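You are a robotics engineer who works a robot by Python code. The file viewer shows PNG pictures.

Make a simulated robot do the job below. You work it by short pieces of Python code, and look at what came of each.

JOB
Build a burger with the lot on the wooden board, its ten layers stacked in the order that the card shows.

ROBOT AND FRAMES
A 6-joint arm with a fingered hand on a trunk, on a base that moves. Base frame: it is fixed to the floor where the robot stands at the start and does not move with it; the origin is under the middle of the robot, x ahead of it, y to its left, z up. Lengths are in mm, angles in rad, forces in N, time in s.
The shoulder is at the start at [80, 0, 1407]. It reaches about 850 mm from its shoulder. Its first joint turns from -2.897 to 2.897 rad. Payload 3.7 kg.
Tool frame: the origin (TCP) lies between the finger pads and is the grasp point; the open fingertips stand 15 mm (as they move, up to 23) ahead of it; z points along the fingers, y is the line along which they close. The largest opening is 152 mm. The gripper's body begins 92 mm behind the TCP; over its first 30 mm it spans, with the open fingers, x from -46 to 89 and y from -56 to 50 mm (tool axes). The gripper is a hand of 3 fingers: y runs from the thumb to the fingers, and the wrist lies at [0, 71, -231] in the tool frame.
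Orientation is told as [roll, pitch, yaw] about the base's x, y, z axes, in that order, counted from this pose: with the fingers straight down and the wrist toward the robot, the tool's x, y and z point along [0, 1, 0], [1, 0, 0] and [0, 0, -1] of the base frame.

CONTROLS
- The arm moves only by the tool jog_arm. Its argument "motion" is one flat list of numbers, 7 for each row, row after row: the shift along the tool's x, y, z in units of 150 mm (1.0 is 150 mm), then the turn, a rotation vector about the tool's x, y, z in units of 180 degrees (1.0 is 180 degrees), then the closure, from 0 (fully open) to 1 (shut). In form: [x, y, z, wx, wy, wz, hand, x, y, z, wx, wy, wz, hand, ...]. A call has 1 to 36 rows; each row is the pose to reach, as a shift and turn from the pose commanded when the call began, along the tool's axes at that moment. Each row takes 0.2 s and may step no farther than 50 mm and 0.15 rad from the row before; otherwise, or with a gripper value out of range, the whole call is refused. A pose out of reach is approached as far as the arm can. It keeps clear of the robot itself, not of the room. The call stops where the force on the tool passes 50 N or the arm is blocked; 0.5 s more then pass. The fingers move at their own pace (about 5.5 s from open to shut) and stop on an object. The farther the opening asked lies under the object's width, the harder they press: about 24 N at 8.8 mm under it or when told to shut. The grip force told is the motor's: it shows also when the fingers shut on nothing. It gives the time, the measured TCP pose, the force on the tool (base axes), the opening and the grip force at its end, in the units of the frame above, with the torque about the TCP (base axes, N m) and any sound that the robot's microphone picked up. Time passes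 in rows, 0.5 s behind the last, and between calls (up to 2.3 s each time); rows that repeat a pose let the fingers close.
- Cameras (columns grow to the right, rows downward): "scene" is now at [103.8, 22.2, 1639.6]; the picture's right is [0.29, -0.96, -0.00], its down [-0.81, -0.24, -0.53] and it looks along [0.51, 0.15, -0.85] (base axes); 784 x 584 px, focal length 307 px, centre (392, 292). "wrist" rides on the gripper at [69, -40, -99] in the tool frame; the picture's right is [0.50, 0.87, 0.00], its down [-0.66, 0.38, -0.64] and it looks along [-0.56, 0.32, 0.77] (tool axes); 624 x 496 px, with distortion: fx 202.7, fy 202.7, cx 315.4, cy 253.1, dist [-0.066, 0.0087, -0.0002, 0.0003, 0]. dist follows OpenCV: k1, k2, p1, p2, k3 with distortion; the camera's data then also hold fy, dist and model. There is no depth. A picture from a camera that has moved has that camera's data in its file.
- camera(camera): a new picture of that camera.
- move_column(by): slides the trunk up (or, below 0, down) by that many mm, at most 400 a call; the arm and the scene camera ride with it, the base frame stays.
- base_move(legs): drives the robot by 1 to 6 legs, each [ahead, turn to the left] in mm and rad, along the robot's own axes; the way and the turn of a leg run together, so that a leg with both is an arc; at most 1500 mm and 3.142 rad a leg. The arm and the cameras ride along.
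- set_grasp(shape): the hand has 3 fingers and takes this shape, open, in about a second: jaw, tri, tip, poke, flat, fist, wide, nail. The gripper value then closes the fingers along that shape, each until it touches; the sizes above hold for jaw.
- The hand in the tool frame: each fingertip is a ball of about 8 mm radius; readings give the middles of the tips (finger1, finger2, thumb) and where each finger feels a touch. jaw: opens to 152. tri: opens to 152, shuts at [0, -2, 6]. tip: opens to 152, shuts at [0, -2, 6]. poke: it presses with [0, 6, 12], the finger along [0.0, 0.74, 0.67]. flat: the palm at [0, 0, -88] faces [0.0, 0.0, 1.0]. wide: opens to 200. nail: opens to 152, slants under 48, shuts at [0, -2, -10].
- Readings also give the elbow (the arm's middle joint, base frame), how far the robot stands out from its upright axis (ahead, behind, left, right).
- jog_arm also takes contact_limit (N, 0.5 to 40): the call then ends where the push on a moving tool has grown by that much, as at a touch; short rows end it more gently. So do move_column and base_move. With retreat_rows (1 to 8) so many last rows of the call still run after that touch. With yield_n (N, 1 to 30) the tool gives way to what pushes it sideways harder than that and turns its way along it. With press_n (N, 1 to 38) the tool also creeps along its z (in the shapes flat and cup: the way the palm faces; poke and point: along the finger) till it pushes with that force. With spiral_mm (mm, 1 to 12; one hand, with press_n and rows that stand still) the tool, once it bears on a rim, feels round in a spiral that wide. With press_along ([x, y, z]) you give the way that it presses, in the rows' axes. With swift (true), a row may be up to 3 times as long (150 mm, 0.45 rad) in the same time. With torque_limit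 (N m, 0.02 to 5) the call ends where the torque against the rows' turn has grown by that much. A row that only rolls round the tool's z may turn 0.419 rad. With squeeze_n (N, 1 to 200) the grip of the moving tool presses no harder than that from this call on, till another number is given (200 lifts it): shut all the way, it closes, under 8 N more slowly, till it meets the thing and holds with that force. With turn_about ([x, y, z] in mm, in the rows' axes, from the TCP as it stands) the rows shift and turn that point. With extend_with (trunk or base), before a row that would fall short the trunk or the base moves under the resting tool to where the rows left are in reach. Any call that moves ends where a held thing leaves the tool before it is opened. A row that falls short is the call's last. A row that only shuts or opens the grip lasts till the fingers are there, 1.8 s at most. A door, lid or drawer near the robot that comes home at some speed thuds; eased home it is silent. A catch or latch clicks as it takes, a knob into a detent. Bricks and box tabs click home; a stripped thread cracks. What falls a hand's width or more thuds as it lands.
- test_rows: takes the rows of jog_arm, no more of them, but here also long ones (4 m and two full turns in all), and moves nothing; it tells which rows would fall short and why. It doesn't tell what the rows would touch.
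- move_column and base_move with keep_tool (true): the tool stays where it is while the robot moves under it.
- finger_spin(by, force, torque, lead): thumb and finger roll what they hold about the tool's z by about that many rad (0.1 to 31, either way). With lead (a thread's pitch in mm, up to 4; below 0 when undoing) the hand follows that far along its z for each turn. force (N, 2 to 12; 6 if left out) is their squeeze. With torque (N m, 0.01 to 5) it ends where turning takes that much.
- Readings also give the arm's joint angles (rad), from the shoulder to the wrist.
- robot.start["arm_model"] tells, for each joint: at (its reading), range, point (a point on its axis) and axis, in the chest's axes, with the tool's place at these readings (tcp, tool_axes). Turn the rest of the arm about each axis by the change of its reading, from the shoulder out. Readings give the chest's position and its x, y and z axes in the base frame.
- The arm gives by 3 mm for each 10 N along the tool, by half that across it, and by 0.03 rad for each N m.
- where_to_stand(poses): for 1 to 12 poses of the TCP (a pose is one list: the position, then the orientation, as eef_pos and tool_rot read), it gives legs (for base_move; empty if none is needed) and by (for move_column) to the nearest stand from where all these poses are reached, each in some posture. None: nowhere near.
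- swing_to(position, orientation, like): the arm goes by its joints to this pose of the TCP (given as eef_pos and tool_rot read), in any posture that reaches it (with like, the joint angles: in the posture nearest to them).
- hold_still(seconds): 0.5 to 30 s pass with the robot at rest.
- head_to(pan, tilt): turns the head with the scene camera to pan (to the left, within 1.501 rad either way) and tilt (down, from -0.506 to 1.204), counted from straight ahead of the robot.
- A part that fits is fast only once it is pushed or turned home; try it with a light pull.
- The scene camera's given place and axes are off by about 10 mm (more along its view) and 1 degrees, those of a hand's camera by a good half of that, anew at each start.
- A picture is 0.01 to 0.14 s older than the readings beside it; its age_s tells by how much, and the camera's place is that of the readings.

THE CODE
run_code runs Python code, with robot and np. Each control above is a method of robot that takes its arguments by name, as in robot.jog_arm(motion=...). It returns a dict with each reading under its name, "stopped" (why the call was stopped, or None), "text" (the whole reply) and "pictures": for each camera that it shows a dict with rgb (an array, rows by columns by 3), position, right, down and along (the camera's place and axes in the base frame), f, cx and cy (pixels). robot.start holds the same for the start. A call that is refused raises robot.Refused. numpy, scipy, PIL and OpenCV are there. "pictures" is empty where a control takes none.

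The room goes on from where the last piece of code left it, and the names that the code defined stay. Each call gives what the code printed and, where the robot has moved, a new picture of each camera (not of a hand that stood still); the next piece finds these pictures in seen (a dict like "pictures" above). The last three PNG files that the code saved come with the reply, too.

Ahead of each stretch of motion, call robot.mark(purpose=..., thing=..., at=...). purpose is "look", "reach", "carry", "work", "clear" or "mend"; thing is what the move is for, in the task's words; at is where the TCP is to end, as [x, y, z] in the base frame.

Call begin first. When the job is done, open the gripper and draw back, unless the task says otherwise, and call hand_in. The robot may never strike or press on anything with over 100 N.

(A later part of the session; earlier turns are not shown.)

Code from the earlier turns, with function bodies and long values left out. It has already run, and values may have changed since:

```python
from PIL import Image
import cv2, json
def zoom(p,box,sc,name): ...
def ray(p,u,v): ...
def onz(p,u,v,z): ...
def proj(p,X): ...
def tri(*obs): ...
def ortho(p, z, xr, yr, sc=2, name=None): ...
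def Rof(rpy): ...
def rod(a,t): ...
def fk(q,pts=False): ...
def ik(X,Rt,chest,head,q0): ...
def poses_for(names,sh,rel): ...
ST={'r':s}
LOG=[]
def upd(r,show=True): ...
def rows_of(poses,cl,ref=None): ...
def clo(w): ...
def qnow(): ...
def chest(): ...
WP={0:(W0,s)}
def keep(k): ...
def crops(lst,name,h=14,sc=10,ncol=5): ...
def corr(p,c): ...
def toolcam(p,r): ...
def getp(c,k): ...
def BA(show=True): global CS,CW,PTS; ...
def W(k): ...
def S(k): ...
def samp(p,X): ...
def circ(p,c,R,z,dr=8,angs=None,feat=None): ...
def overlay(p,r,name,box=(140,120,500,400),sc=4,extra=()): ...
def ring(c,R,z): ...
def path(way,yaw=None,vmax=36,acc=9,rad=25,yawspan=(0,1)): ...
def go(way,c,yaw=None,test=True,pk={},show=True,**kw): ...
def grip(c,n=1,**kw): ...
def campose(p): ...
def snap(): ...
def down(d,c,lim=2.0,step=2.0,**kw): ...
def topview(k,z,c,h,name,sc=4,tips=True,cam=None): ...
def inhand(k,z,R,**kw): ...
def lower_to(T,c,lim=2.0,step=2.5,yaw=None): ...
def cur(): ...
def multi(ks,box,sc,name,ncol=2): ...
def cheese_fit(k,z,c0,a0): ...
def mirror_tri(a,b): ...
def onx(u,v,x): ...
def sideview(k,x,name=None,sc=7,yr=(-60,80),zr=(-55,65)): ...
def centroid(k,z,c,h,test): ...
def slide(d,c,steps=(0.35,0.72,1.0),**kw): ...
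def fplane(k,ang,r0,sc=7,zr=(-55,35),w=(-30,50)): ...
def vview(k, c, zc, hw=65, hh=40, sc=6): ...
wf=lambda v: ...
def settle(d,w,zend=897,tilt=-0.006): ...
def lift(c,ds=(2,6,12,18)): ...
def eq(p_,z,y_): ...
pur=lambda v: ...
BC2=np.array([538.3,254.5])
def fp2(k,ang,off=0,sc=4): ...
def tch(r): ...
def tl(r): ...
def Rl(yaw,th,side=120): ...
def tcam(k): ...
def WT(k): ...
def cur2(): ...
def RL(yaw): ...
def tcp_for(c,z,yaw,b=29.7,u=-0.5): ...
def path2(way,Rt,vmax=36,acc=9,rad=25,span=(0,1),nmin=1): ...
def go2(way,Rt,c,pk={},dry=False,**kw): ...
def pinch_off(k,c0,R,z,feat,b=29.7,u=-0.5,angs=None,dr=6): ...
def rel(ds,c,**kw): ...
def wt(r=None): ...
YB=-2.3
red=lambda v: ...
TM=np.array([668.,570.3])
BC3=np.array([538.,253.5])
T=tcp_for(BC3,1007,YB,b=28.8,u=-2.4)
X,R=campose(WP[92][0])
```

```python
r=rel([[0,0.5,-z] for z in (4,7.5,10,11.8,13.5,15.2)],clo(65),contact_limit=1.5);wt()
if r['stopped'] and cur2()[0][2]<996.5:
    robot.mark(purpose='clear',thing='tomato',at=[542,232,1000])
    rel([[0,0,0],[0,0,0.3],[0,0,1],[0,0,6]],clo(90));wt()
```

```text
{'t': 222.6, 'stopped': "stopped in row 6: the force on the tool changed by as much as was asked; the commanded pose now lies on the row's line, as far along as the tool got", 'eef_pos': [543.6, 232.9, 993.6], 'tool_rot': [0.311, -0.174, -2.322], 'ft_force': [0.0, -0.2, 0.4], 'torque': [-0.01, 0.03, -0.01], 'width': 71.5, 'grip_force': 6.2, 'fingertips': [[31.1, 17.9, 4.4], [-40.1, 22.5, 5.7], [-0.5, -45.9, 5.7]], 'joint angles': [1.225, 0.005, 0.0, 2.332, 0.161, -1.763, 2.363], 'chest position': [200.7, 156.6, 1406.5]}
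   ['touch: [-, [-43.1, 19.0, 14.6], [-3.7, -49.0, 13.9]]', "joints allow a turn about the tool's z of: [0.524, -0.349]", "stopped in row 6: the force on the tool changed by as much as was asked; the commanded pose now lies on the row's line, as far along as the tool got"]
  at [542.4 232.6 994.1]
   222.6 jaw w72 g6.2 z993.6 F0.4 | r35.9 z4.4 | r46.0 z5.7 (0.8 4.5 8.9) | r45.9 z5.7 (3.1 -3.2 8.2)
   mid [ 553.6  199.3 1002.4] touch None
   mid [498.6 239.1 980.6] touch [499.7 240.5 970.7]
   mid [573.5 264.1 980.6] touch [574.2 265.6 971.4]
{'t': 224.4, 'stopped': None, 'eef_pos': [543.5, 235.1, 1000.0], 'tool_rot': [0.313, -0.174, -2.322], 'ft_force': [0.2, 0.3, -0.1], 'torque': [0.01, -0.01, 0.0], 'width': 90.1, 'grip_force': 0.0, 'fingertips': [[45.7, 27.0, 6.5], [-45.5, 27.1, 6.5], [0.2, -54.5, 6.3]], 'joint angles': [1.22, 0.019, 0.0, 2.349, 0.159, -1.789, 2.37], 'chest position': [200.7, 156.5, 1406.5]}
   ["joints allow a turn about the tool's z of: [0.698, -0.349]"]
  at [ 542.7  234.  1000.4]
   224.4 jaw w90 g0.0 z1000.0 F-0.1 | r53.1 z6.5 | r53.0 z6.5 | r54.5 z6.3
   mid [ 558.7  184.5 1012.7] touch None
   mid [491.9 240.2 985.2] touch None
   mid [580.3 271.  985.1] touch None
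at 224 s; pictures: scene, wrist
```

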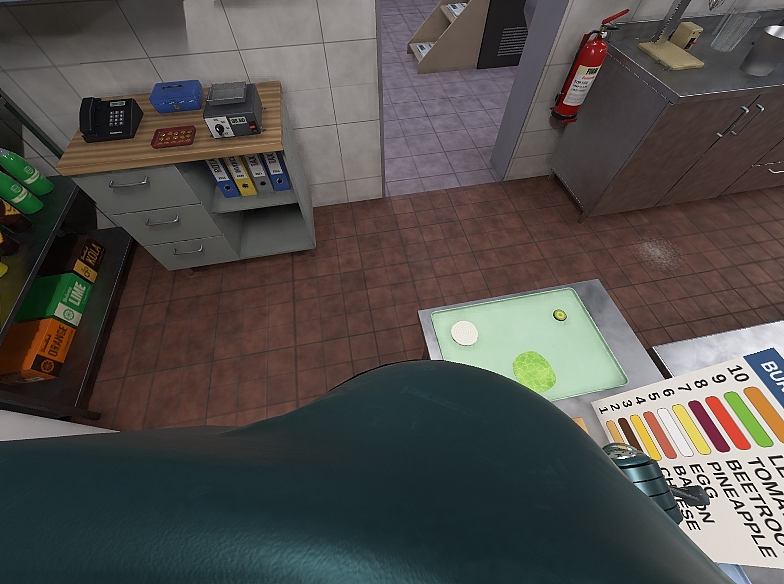

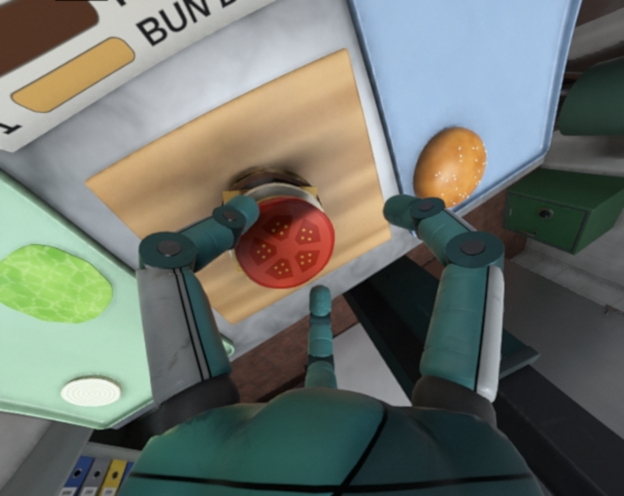

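```python
keep(93);print(circ(WT(93),BC3,40,974.2,feat=red,dr=6,angs=np.arange(90,330,3)))
LT=np.array([543.,501])
ims=[topview(93,881.5,LT,80,None,3,cam=S(93),tips=False)]+[topview(k,887,LT,80,None,3,cam=WT(k),tips=False) for k in (85,92,88)]
Image.fromarray(np.hstack(ims)).save('c.png')
multi([28,29,30,31,33,34],(200,150,440,330),3,'a.png',3)
for r_ in LOG:
    if 69<r_['t']<88: print(tl(r_))
```

```text
(array([537. , 253.1,  39. ]), 0.29)
69.8 jaw w101 g0.1 z909.0 F0.7 | r58.3 z5.3 | r58.8 z6.3 | r58.9 z7.0
70.7 jaw w101 g0.2 z900.3 F0.7 | r58.3 z5.3 | r58.8 z6.3 | r58.9 z7.0
75.6 jaw w42 g3.5 z898.6 F3.8 | r23.9 z4.0 | r24.4 z3.6 | r27.8 z5.4 (2.5 0.6 8.5)
77.0 jaw w24 g7.4 z895.6 F0.8 | r13.2 z3.1 | r12.2 z2.7 | r15.7 z4.1 (0.4 1.1 9.2)
78.9 jaw w14 g7.4 z946.6 F-0.6 | r11.5 z4.0 | r11.4 z4.0 | r11.6 z4.7
82.1 jaw w11 g7.1 z959.9 F0.2 | r10.3 z5.0 | r11.6 z4.9 | r11.4 z4.6
84.5 jaw w11 g7.0 z943.0 F1.3 | r10.3 z5.0 | r11.6 z4.9 | r11.4 z4.6
87.7 jaw w102 g0.1 z947.2 F0.3 | r60.5 z5.9 | r60.9 z6.1 | r61.2 z5.6
at 224 s; pictures: c.png
```

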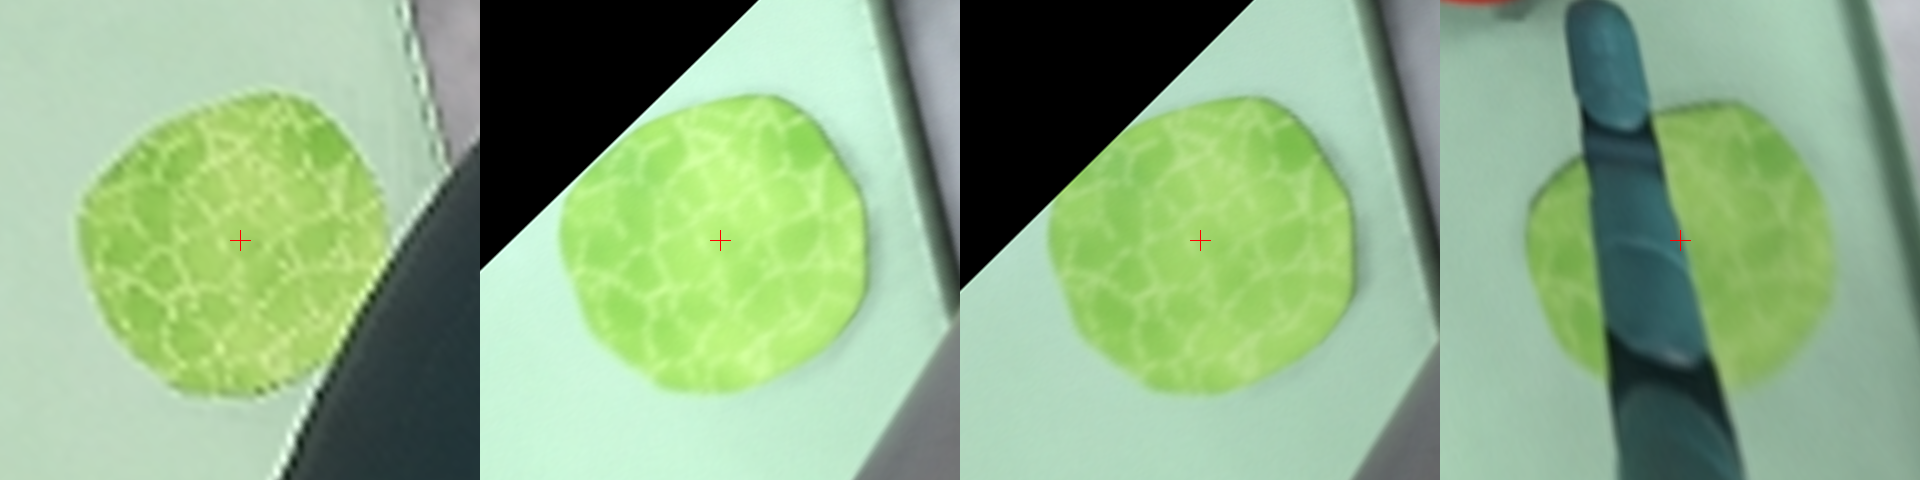

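```python
multi([28,29,30,31,33,34],(200,150,440,330),2,'a.png',3)
Image.fromarray(np.vstack([np.hstack([vview(k,LT,881,hh=35) for k in ks]) for ks in ((77,88),(13,81))])).save('b.png')
```

```text
at 224 s; pictures: a.png, b.png
```

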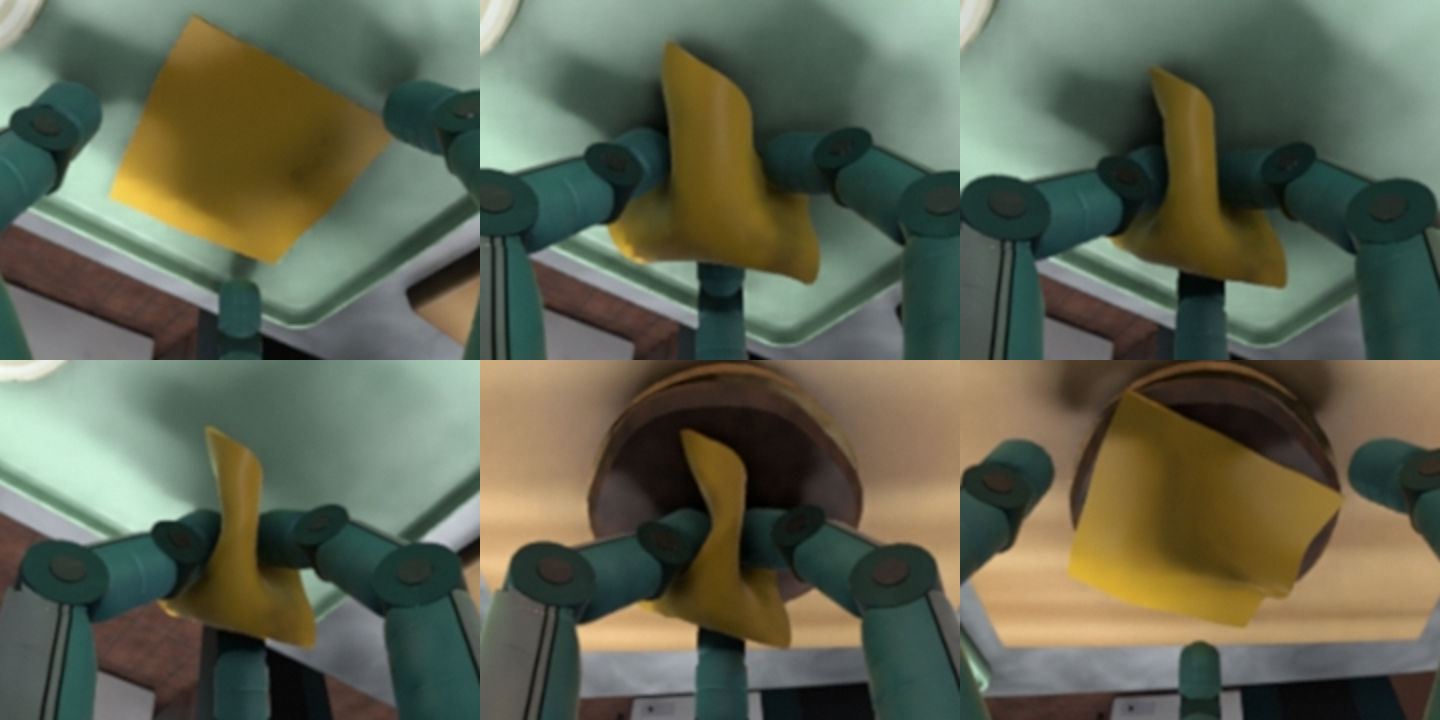

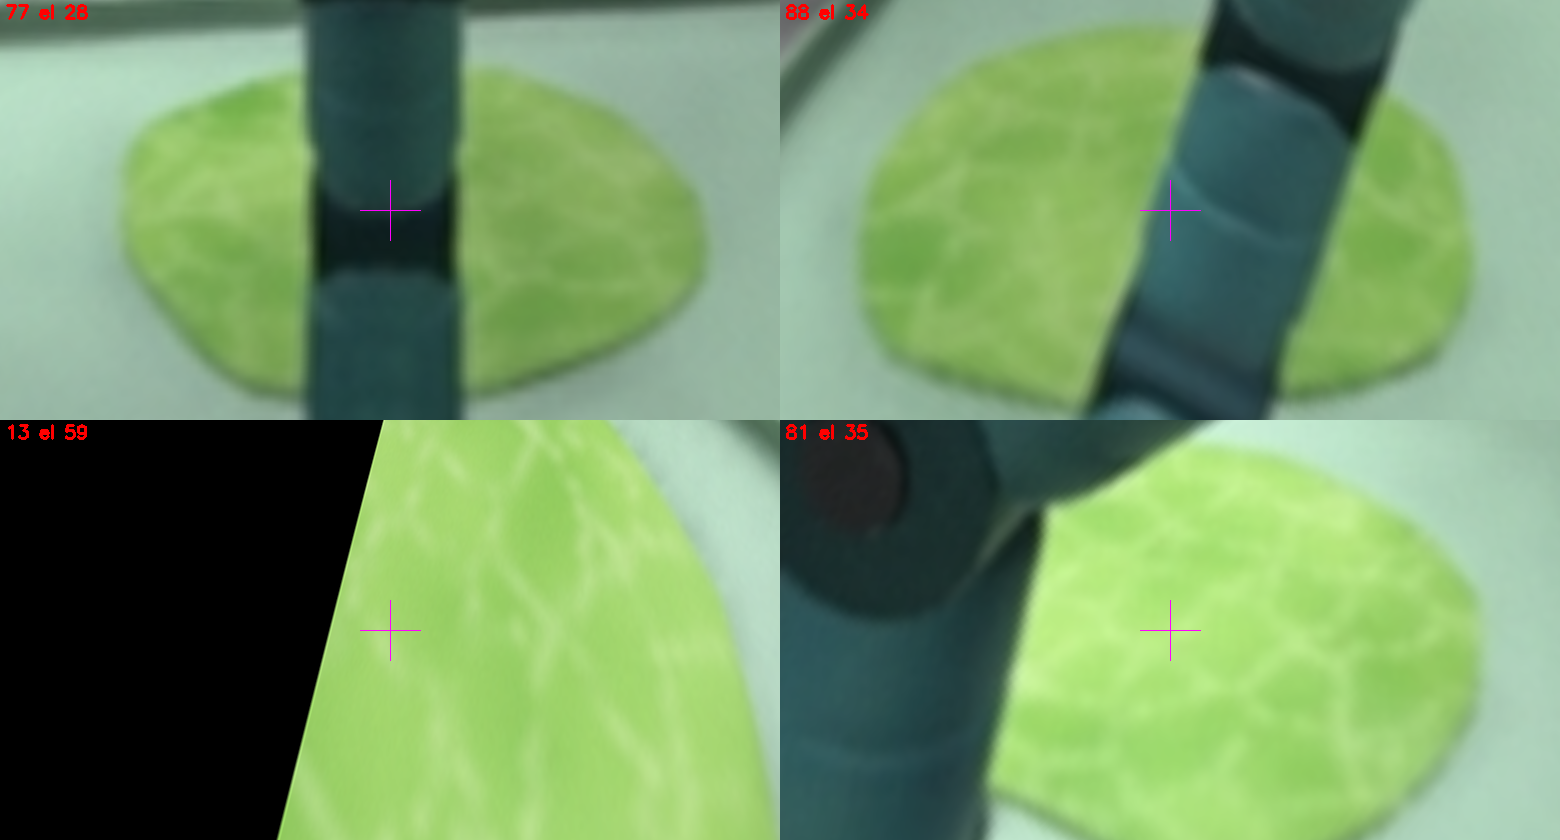

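```python
LT=np.array([542.,502]);YL=-1.95
robot.mark(purpose='reach',thing='lettuce',at=[542,502,900])
go2([[543,245,1020],[542,370,1012],[542,495,950],np.r_[LT,911]],Rof([0,0,YL]),clo(96),pk=dict(rad=50,vmax=42,acc=10,span=(0.1,0.95)))
WP[94]=(snap(),ST['r']);X,R=campose(WP[94][0])
grn=lambda im:(im[...,1]-im[...,2])>0.28*im[...,1]
im=topview(94,886.5,LT,80,'c.png',5,cam=WT(94));print(X)
def cen(k,z,c,h,test):
    im=ortho(WT(k),z,(c[0]-h,c[0]+h),(c[1]-h,c[1]+h),4).astype(float)
    mk=test(im).astype(np.uint8);n,lab=cv2.connectedComponents(mk);mk=lab==lab[4*h,4*h]
    rr,cc=np.nonzero(mk);P=np.c_[c[0]+h-rr/4,c[1]+h-cc/4];return P.mean(0).round(1),round(float(np.sqrt(len(P)/16/np.pi)),1)
print(cen(94,886.5,LT,80,grn))
```

```text
{'t': 227.1, 'stopped': None, 'eef_pos': [543.3, 501.1, 911.9], 'tool_rot': [0.004, 0.004, -1.954], 'ft_force': [-0.6, 0.0, 0.3], 'torque': [0.01, 0.01, -0.01], 'width': 95.8, 'grip_force': 0.1, 'fingertips': [[48.4, 27.6, 5.6], [-49.5, 27.9, 6.3], [-0.2, -55.5, 5.8]], 'joint angles': [0.721, 0.195, 0.0, 1.752, 0.37, -1.347, 2.587], 'chest position': [200.8, 156.7, 1406.5]}
   ["joints allow a turn about the tool's z of: [0.349, -1.222]"]
  at [543.2 500.1 911.6]
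[543.12440247 499.45516094 911.32503473]
(array([541.2, 498.4]), 50.3)
at 227 s; pictures: scene, wrist, c.png
```

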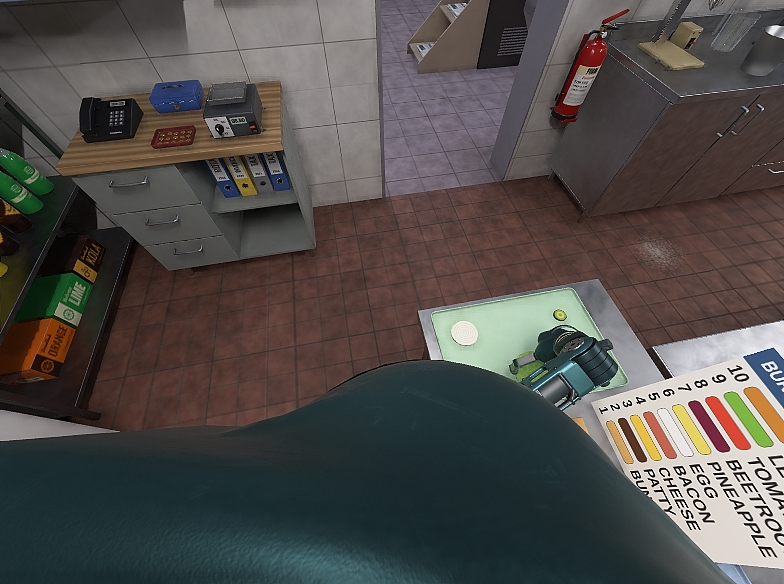

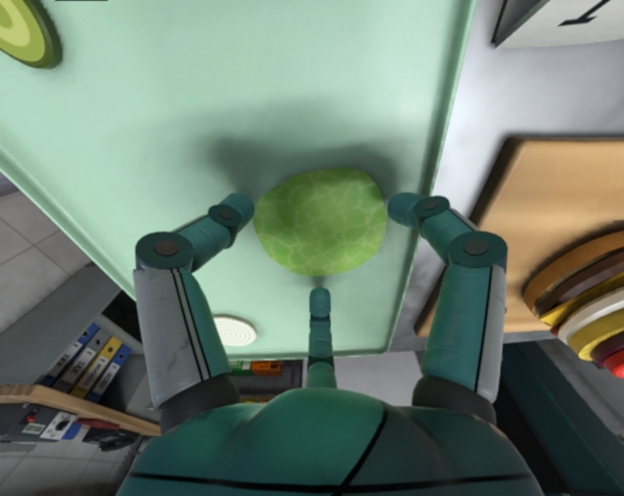

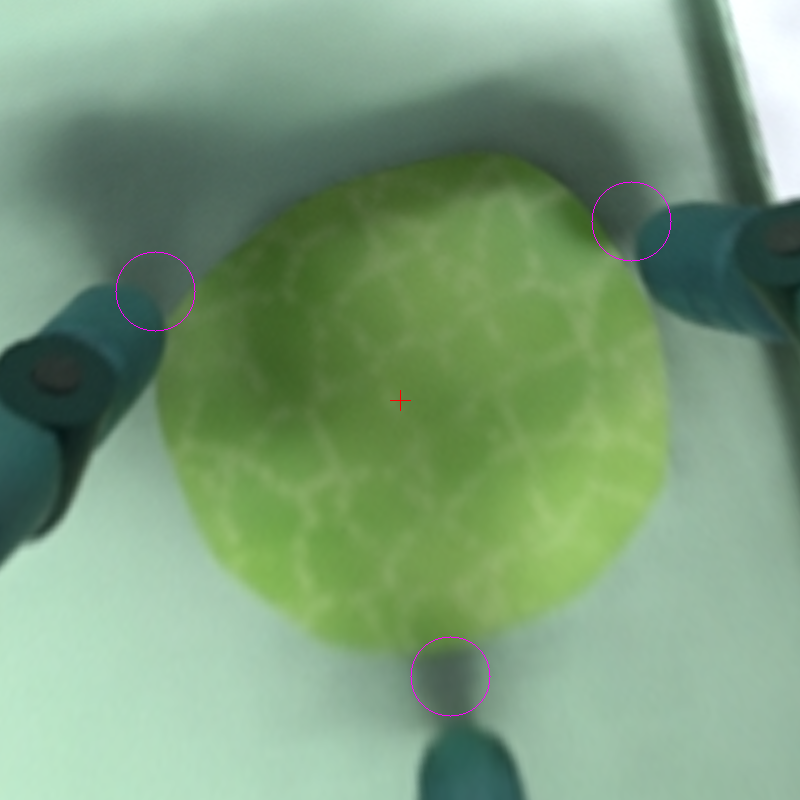

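```python
r=settle([-1.5,-0.5],96);print(tl(r))
if r['stopped'] and cur()[0][2]<902:
    m=[]
    for w in (90,85,80,75,70,65): m+=[0,0,0,0,0,0,clo(w)]
    r=upd(robot.jog_arm(motion=m,press_n=4,squeeze_n=4));print(tl(r))
```

```text
{'t': 228.9, 'stopped': "stopped in row 6: the force on the tool changed by as much as was asked; the commanded pose now lies on the row's line, as far along as the tool got", 'eef_pos': [542.6, 501.4, 900.3], 'tool_rot': [-0.002, 0.0, -1.954], 'ft_force': [-0.7, 1.0, -0.2], 'torque': [-0.01, -0.01, -0.03], 'width': 95.7, 'grip_force': 0.2, 'fingertips': [[48.4, 27.6, 5.6], [-49.5, 27.9, 6.3], [-0.2, -55.5, 5.8]], 'joint angles': [0.724, 0.19, 0.0, 1.714, 0.377, -1.314, 2.571], 'chest position': [200.6, 156.5, 1406.5]}
   ['touch: [[50.9, 28.1, 15.6], -, -]', "joints allow a turn about the tool's z of: [0.349, -1.222]", "stopped in row 6: the force on the tool changed by as much as was asked; the commanded pose now lies on the row's line, as far along as the tool got"]
  at [542.  500.4 900.7]
228.9 jaw w96 g0.2 z900.3 F-0.2 | r55.7 z5.6 (2.4 -0.8 10.0) | r56.8 z6.3 | r55.5 z5.8
{'t': 231.2, 'stopped': None, 'eef_pos': [542.6, 501.8, 899.9], 'tool_rot': [-0.001, 0.002, -1.954], 'ft_force': [0.5, -0.3, 6.4], 'torque': [-0.07, 0.06, -0.01], 'width': 62.1, 'grip_force': 0.0, 'fingertips': [[33.1, 19.2, 5.4], [-32.2, 19.4, 5.1], [-0.3, -40.5, 6.5]], 'joint angles': [0.723, 0.19, 0.0, 1.71, 0.377, -1.309, 2.571], 'chest position': [200.7, 156.0, 1406.1]}
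   ['mean force: [-0.18, -0.34, 3.91]', 'touch: [[33.0, 19.2, 15.1], [-32.2, 18.4, 14.7], -]', "joints allow a turn about the tool's z of: [0.349, -1.396]"]
231.2 jaw w62 g0.0 z899.9 F6.4 | r38.3 z5.4 (-0.1 0.1 9.7) | r37.6 z5.1 (-0.5 0.9 9.6) | r40.5 z6.5
at 231 s; pictures: scene, wrist
```

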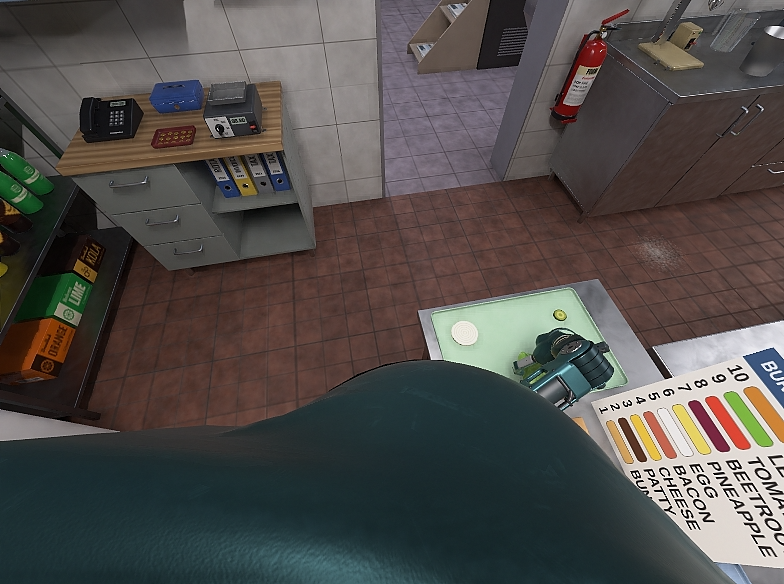

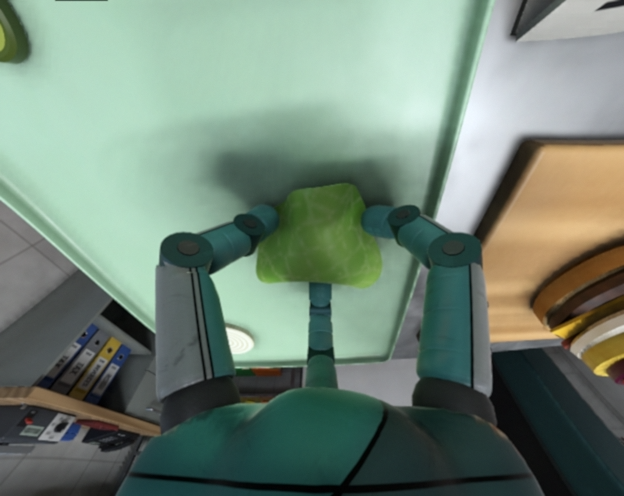

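```python
keep(95)
m=[]
for w in (58,53,48,43,37,31,25,19,0): m+=[0,0,0,0,0,0,clo(w)]
r=upd(robot.jog_arm(motion=m,press_n=3,squeeze_n=7));print(tl(r))
WP[96]=(snap(),ST['r']);multi([95,96],(200,150,440,330),4,'a.png',2)
```

```text
{'t': 234.9, 'stopped': None, 'eef_pos': [541.8, 500.6, 898.2], 'tool_rot': [-0.002, 0.002, -1.956], 'ft_force': [0.4, 0.1, 3.1], 'torque': [0.03, -0.01, 0.01], 'width': 20.1, 'grip_force': 6.7, 'fingertips': [[10.7, 6.6, 2.6], [-9.8, 5.2, 2.3], [-0.3, -13.7, 3.0]], 'joint angles': [0.724, 0.187, 0.0, 1.707, 0.38, -1.3, 2.567], 'chest position': [201.1, 156.5, 1406.1]}
   ['mean force: [0.17, 0.58, 2.58]', 'touch: [-, -, [1.2, -14.2, 13.1]]', "joints allow a turn about the tool's z of: [0.349, -1.396]"]
234.9 jaw w20 g6.7 z898.2 F3.1 | r12.6 z2.6 | r11.1 z2.3 | r13.7 z3.0 (0.5 1.5 10.1)
at 235 s; pictures: scene, wrist, a.png
```

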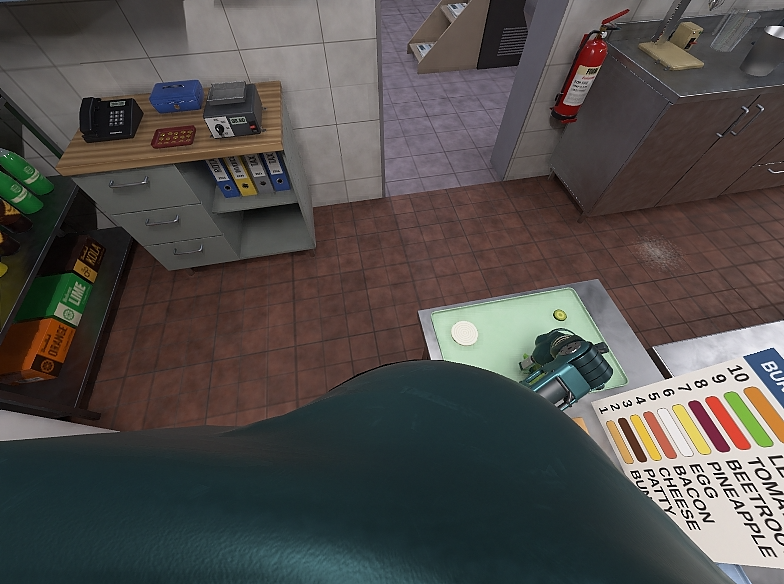

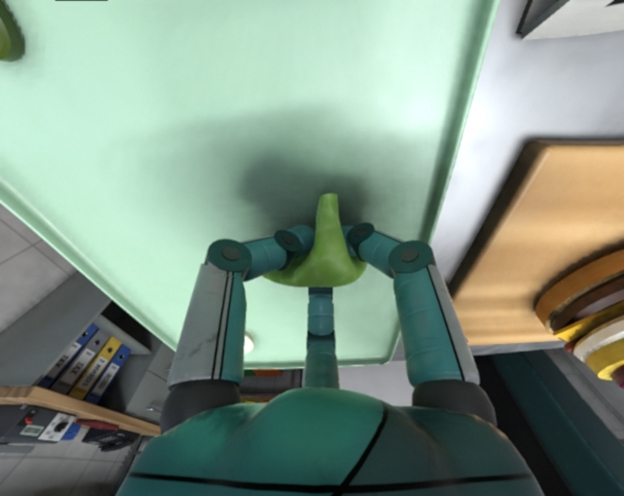

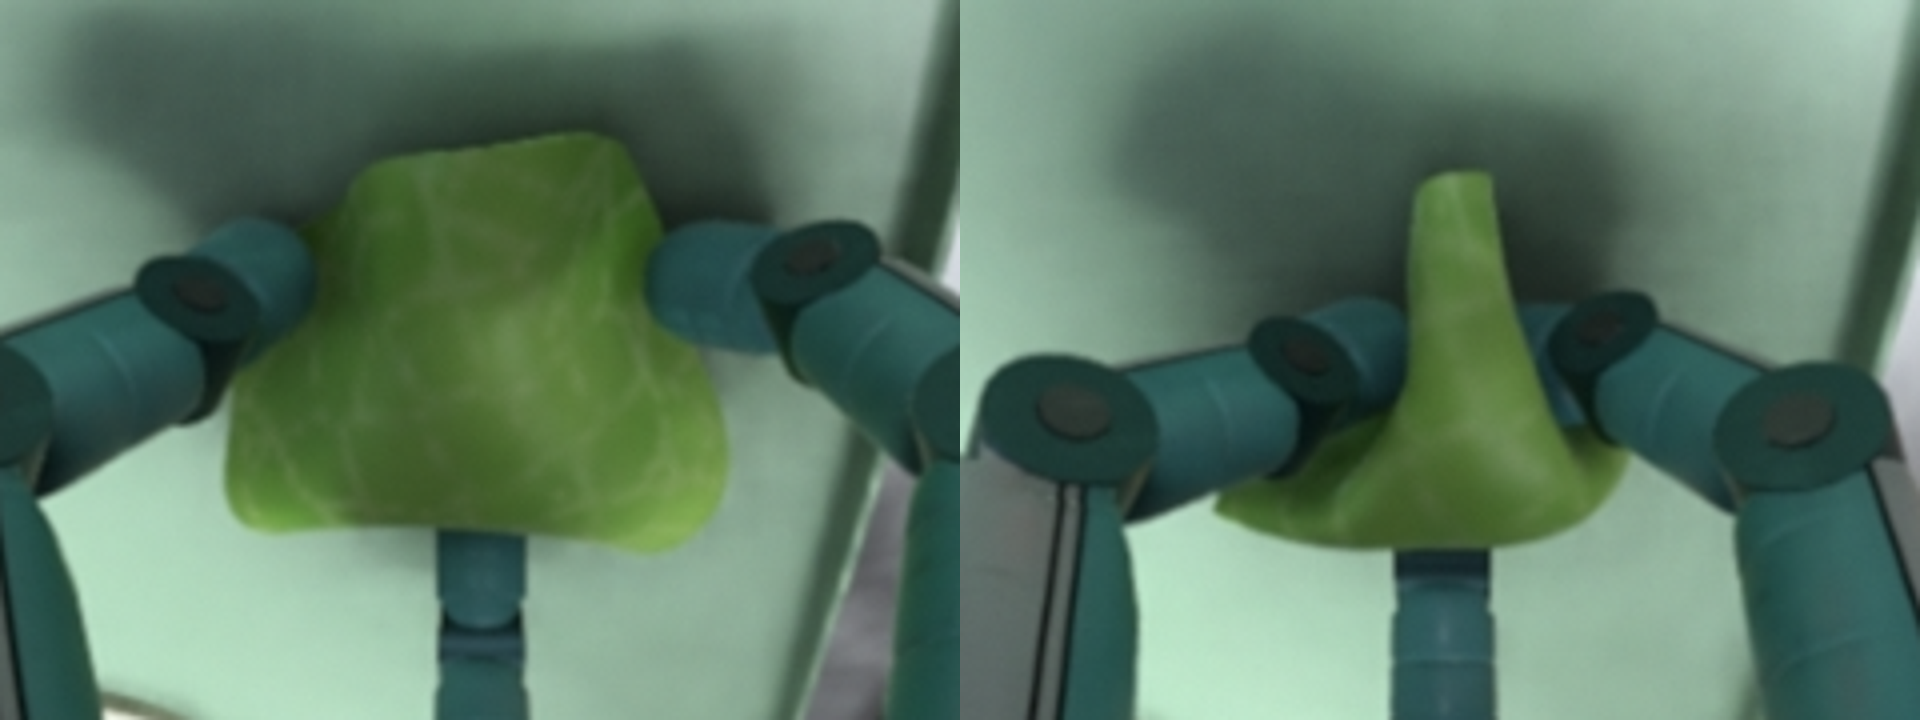

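```python
robot.mark(purpose='carry',thing='lettuce',at=[537.5,253.5,989])
X,R=cur2()
r=go2([X+[0,-3,42]],Rof([0,0,YL]),1.0,pk=dict(vmax=14,acc=4));print(tl(r))
WP[97]=(snap(),ST['r']);multi([96,97],(200,150,440,330),3,'a.png',2)
g=lambda k:int(grn(WP[k][0]['rgb'][190:290,260:380].astype(float)).sum())
print(g(96),g(97))
if r['stopped'] is None and abs(g(97)/g(96)-1)<0.2:
    r=go2([[541,480,990],[539,370,1022],[537.5,275,1016],[537.5,253.5,1004]],Rof([0,0,-2.5]),1.0,pk=dict(vmax=36,acc=8,rad=60,span=(0,0.85)));print(tl(r))
```

```text
{'t': 236.7, 'stopped': None, 'eef_pos': [541.2, 498.5, 936.9], 'tool_rot': [0.002, -0.005, -1.946], 'ft_force': [-0.4, -0.5, 0.2], 'torque': [-0.02, 0.0, -0.04], 'width': 17.6, 'grip_force': 7.3, 'fingertips': [[8.2, 5.3, 3.0], [-9.8, 5.2, 2.3], [0.2, -12.1, 2.9]], 'joint angles': [0.726, 0.216, 0.0, 1.831, 0.368, -1.454, 2.615], 'chest position': [201.2, 156.5, 1406.1]}
   ["joints allow a turn about the tool's z of: [0.349, -1.047]"]
  at [541.  497.8 938.2]
236.7 jaw w18 g7.3 z936.9 F0.2 | r9.8 z3.0 | r11.1 z2.3 | r12.1 z2.9
4366 3891
{'t': 239.6, 'stopped': None, 'eef_pos': [537.3, 254.3, 1002.8], 'tool_rot': [0.0, 0.003, -2.501], 'ft_force': [0.6, 0.9, -0.1], 'torque': [0.0, 0.02, -0.01], 'width': 14.8, 'grip_force': 6.7, 'fingertips': [[9.4, 5.2, 4.7], [-8.3, 4.8, 3.9], [0.0, -11.6, 4.1]], 'joint angles': [1.407, 0.054, 0.0, 2.327, 0.456, -1.792, 2.653], 'chest position': [202.2, 156.7, 1407.3]}
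   ["joints allow a turn about the tool's z of: [0.349, -0.524]"]
  at [ 536.7  253.9 1002.7]
239.6 jaw w15 g6.7 z1002.8 F-0.1 | r10.7 z4.7 | r9.6 z3.9 | r11.6 z4.1
at 240 s; pictures: scene, wrist, a.png
```

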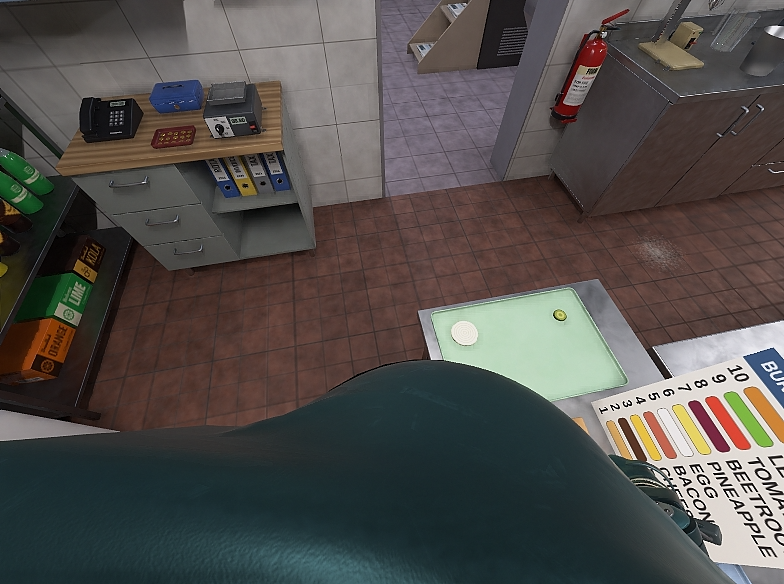

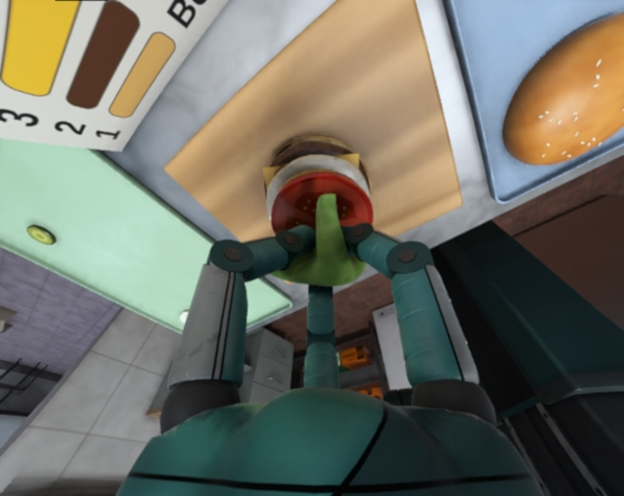

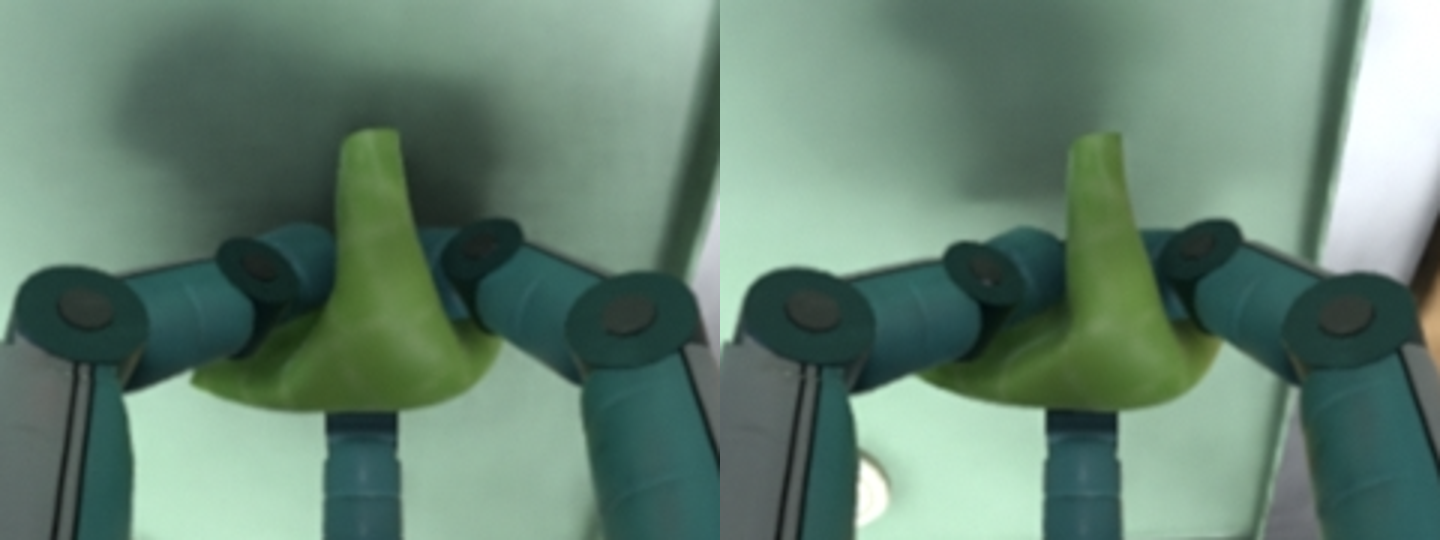

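```python
keep(98);X,R=campose(WP[98][0]);c,e=circ(WT(98),BC3,40,974.2,feat=red,dr=5,angs=np.arange(-95,50,2));print(c,e,X)
im=topview(98,974.2,BC3,70,None,5,cam=WT(98));cv2.circle(im,(350,350),200,(0,255,255),1);Image.fromarray(im).save('c.png')
d=np.array([537.7,253.7])-X[:2];print(d)
r=rel([[d[0],d[1],-z] for z in (4.5,9,12,13.7,15.3,16.8)],1.0,contact_limit=1.6);wt()
```

```text
[536.1 252.1  39.9] 0.34 [ 536.23596578  253.56050046 1002.64221674]
[1.46403422 0.13949954]
{'t': 241.0, 'stopped': None, 'eef_pos': [538.3, 255.0, 985.8], 'tool_rot': [0.0, 0.002, -2.501], 'ft_force': [0.0, 0.2, 0.4], 'torque': [-0.01, 0.01, -0.03], 'width': 14.7, 'grip_force': 6.9, 'fingertips': [[9.4, 5.2, 4.7], [-8.3, 4.8, 3.9], [0.0, -11.6, 4.1]], 'joint angles': [1.408, 0.028, 0.0, 2.285, 0.449, -1.731, 2.621], 'chest position': [202.2, 156.7, 1407.3]}
   ["joints allow a turn about the tool's z of: [0.349, -0.524]"]
  at [538.6 253.4 987.2]
   241.0 jaw w15 g6.9 z985.8 F0.4 | r10.7 z4.7 | r9.6 z3.9 | r11.6 z4.1
   mid [540.1 242.7 982.5] touch None
   mid [529.8 257.2 983.3] touch None
   mid [547.9 260.3 983.2] touch None
at 241 s; pictures: scene, wrist, c.png
```

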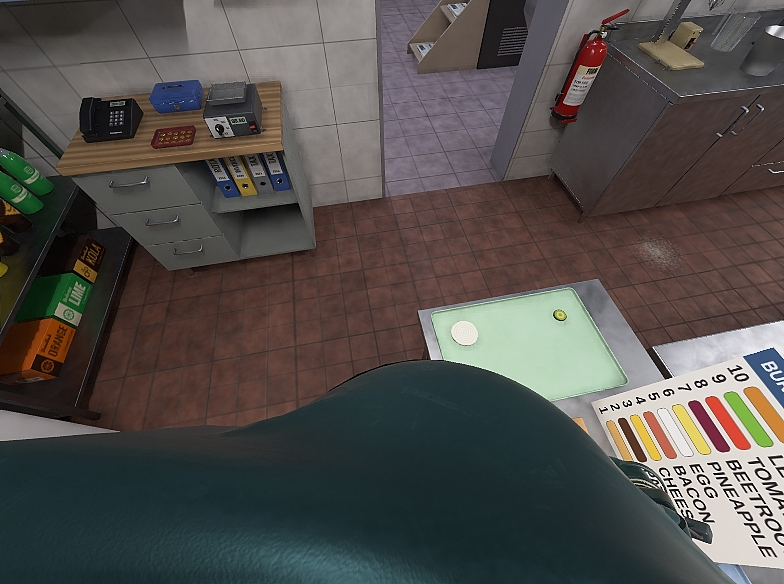

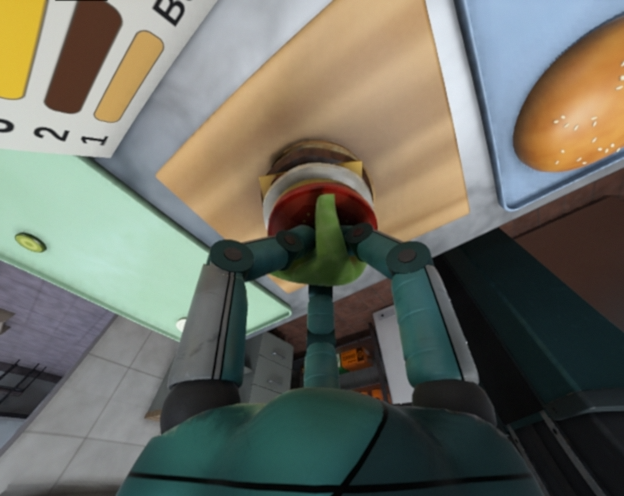

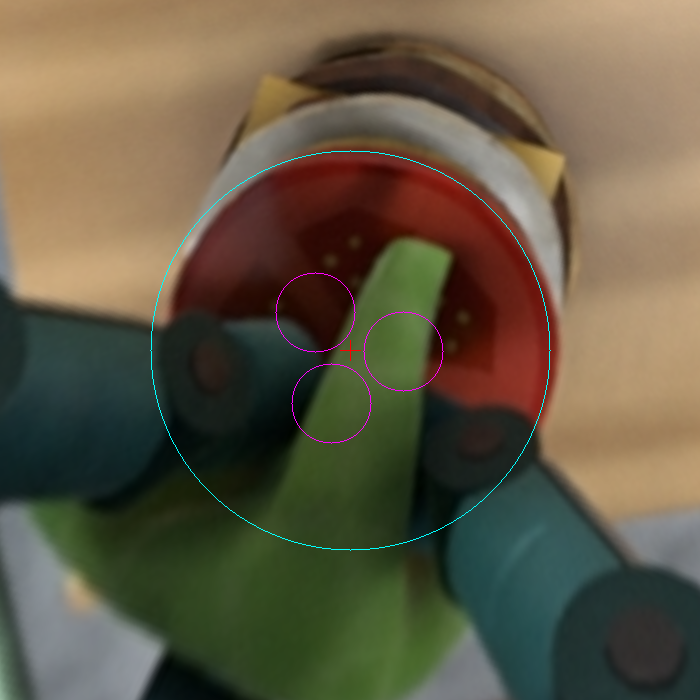

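```python
keep(99)
robot.mark(purpose='clear',thing='lettuce',at=[538,254,997])
r=rel([[0,0,z] for z in (2.3,3.2,3.4,3.4,3.6,5,10)],[clo(w) for w in (22,32,45,60,80,102,122)])
WP[100]=(snap(),ST['r']);topview(100,976,BC3,75,'c.png',5,cam=WT(100));print(cen(100,976,BC3,75,grn))
```

```text
{'t': 244.5, 'stopped': None, 'eef_pos': [539.5, 254.0, 995.5], 'tool_rot': [0.0, 0.003, -2.501], 'ft_force': [0.3, 0.0, 0.0], 'torque': [0.04, 0.02, 0.01], 'width': 112.3, 'grip_force': 0.0, 'fingertips': [[58.0, 33.4, 5.6], [-57.5, 33.2, 6.9], [-0.1, -67.2, 6.7]], 'joint angles': [1.408, 0.049, 0.0, 2.304, 0.452, -1.766, 2.639], 'chest position': [202.3, 156.7, 1407.3]}
   ["joints allow a turn about the tool's z of: [0.349, -0.524]"]
  at [539.3 253.1 995.9]
   244.5 jaw w112 g0.0 z995.5 F0.0 | r66.9 z5.6 | r66.4 z6.9 | r67.2 z6.7
(array([528.8, 254.3]), 46.9)
at 245 s; pictures: scene, wrist, c.png
```

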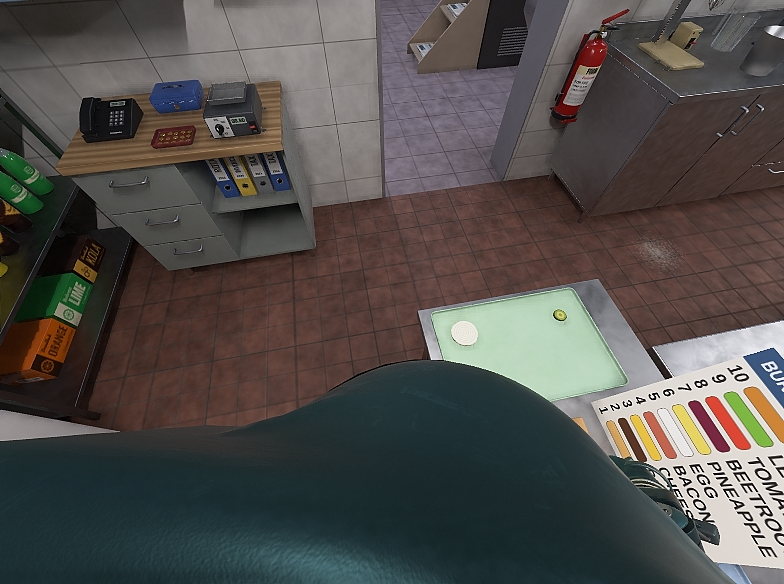

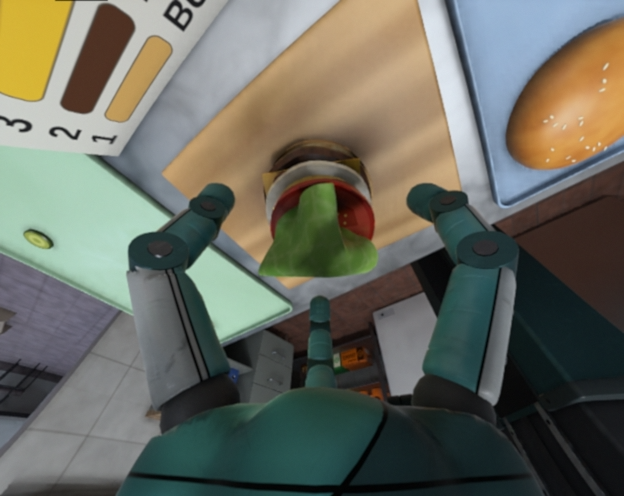

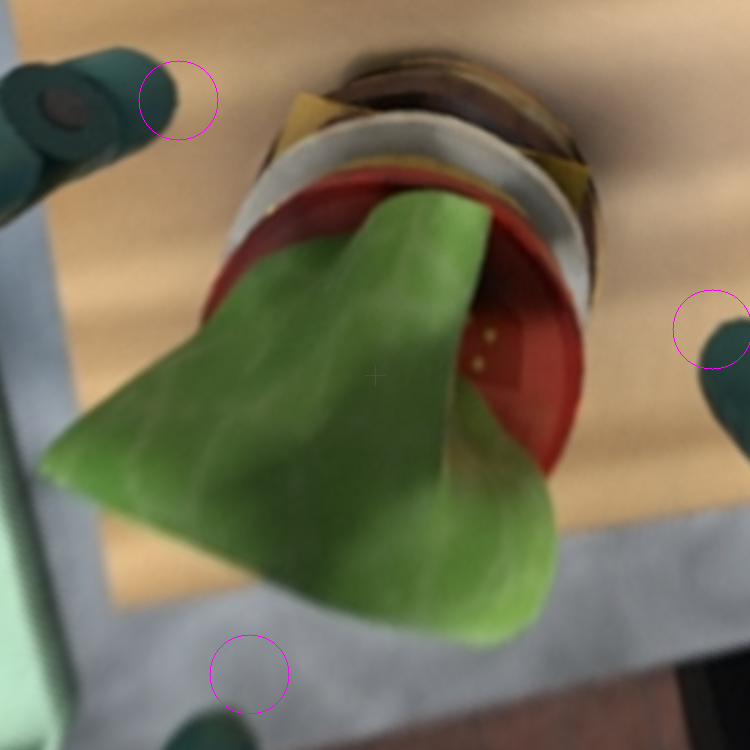

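```python
keep(101);rr=robot.camera(camera='wrist');print(rr['text'][:60]);WP[102]=(rr['pictures']['wrist'],ST['r'])
multi([99,100,101,102],(245,160,395,300),6,'a.png',2)
```

```text
taken
at 245 s; pictures: a.png
```

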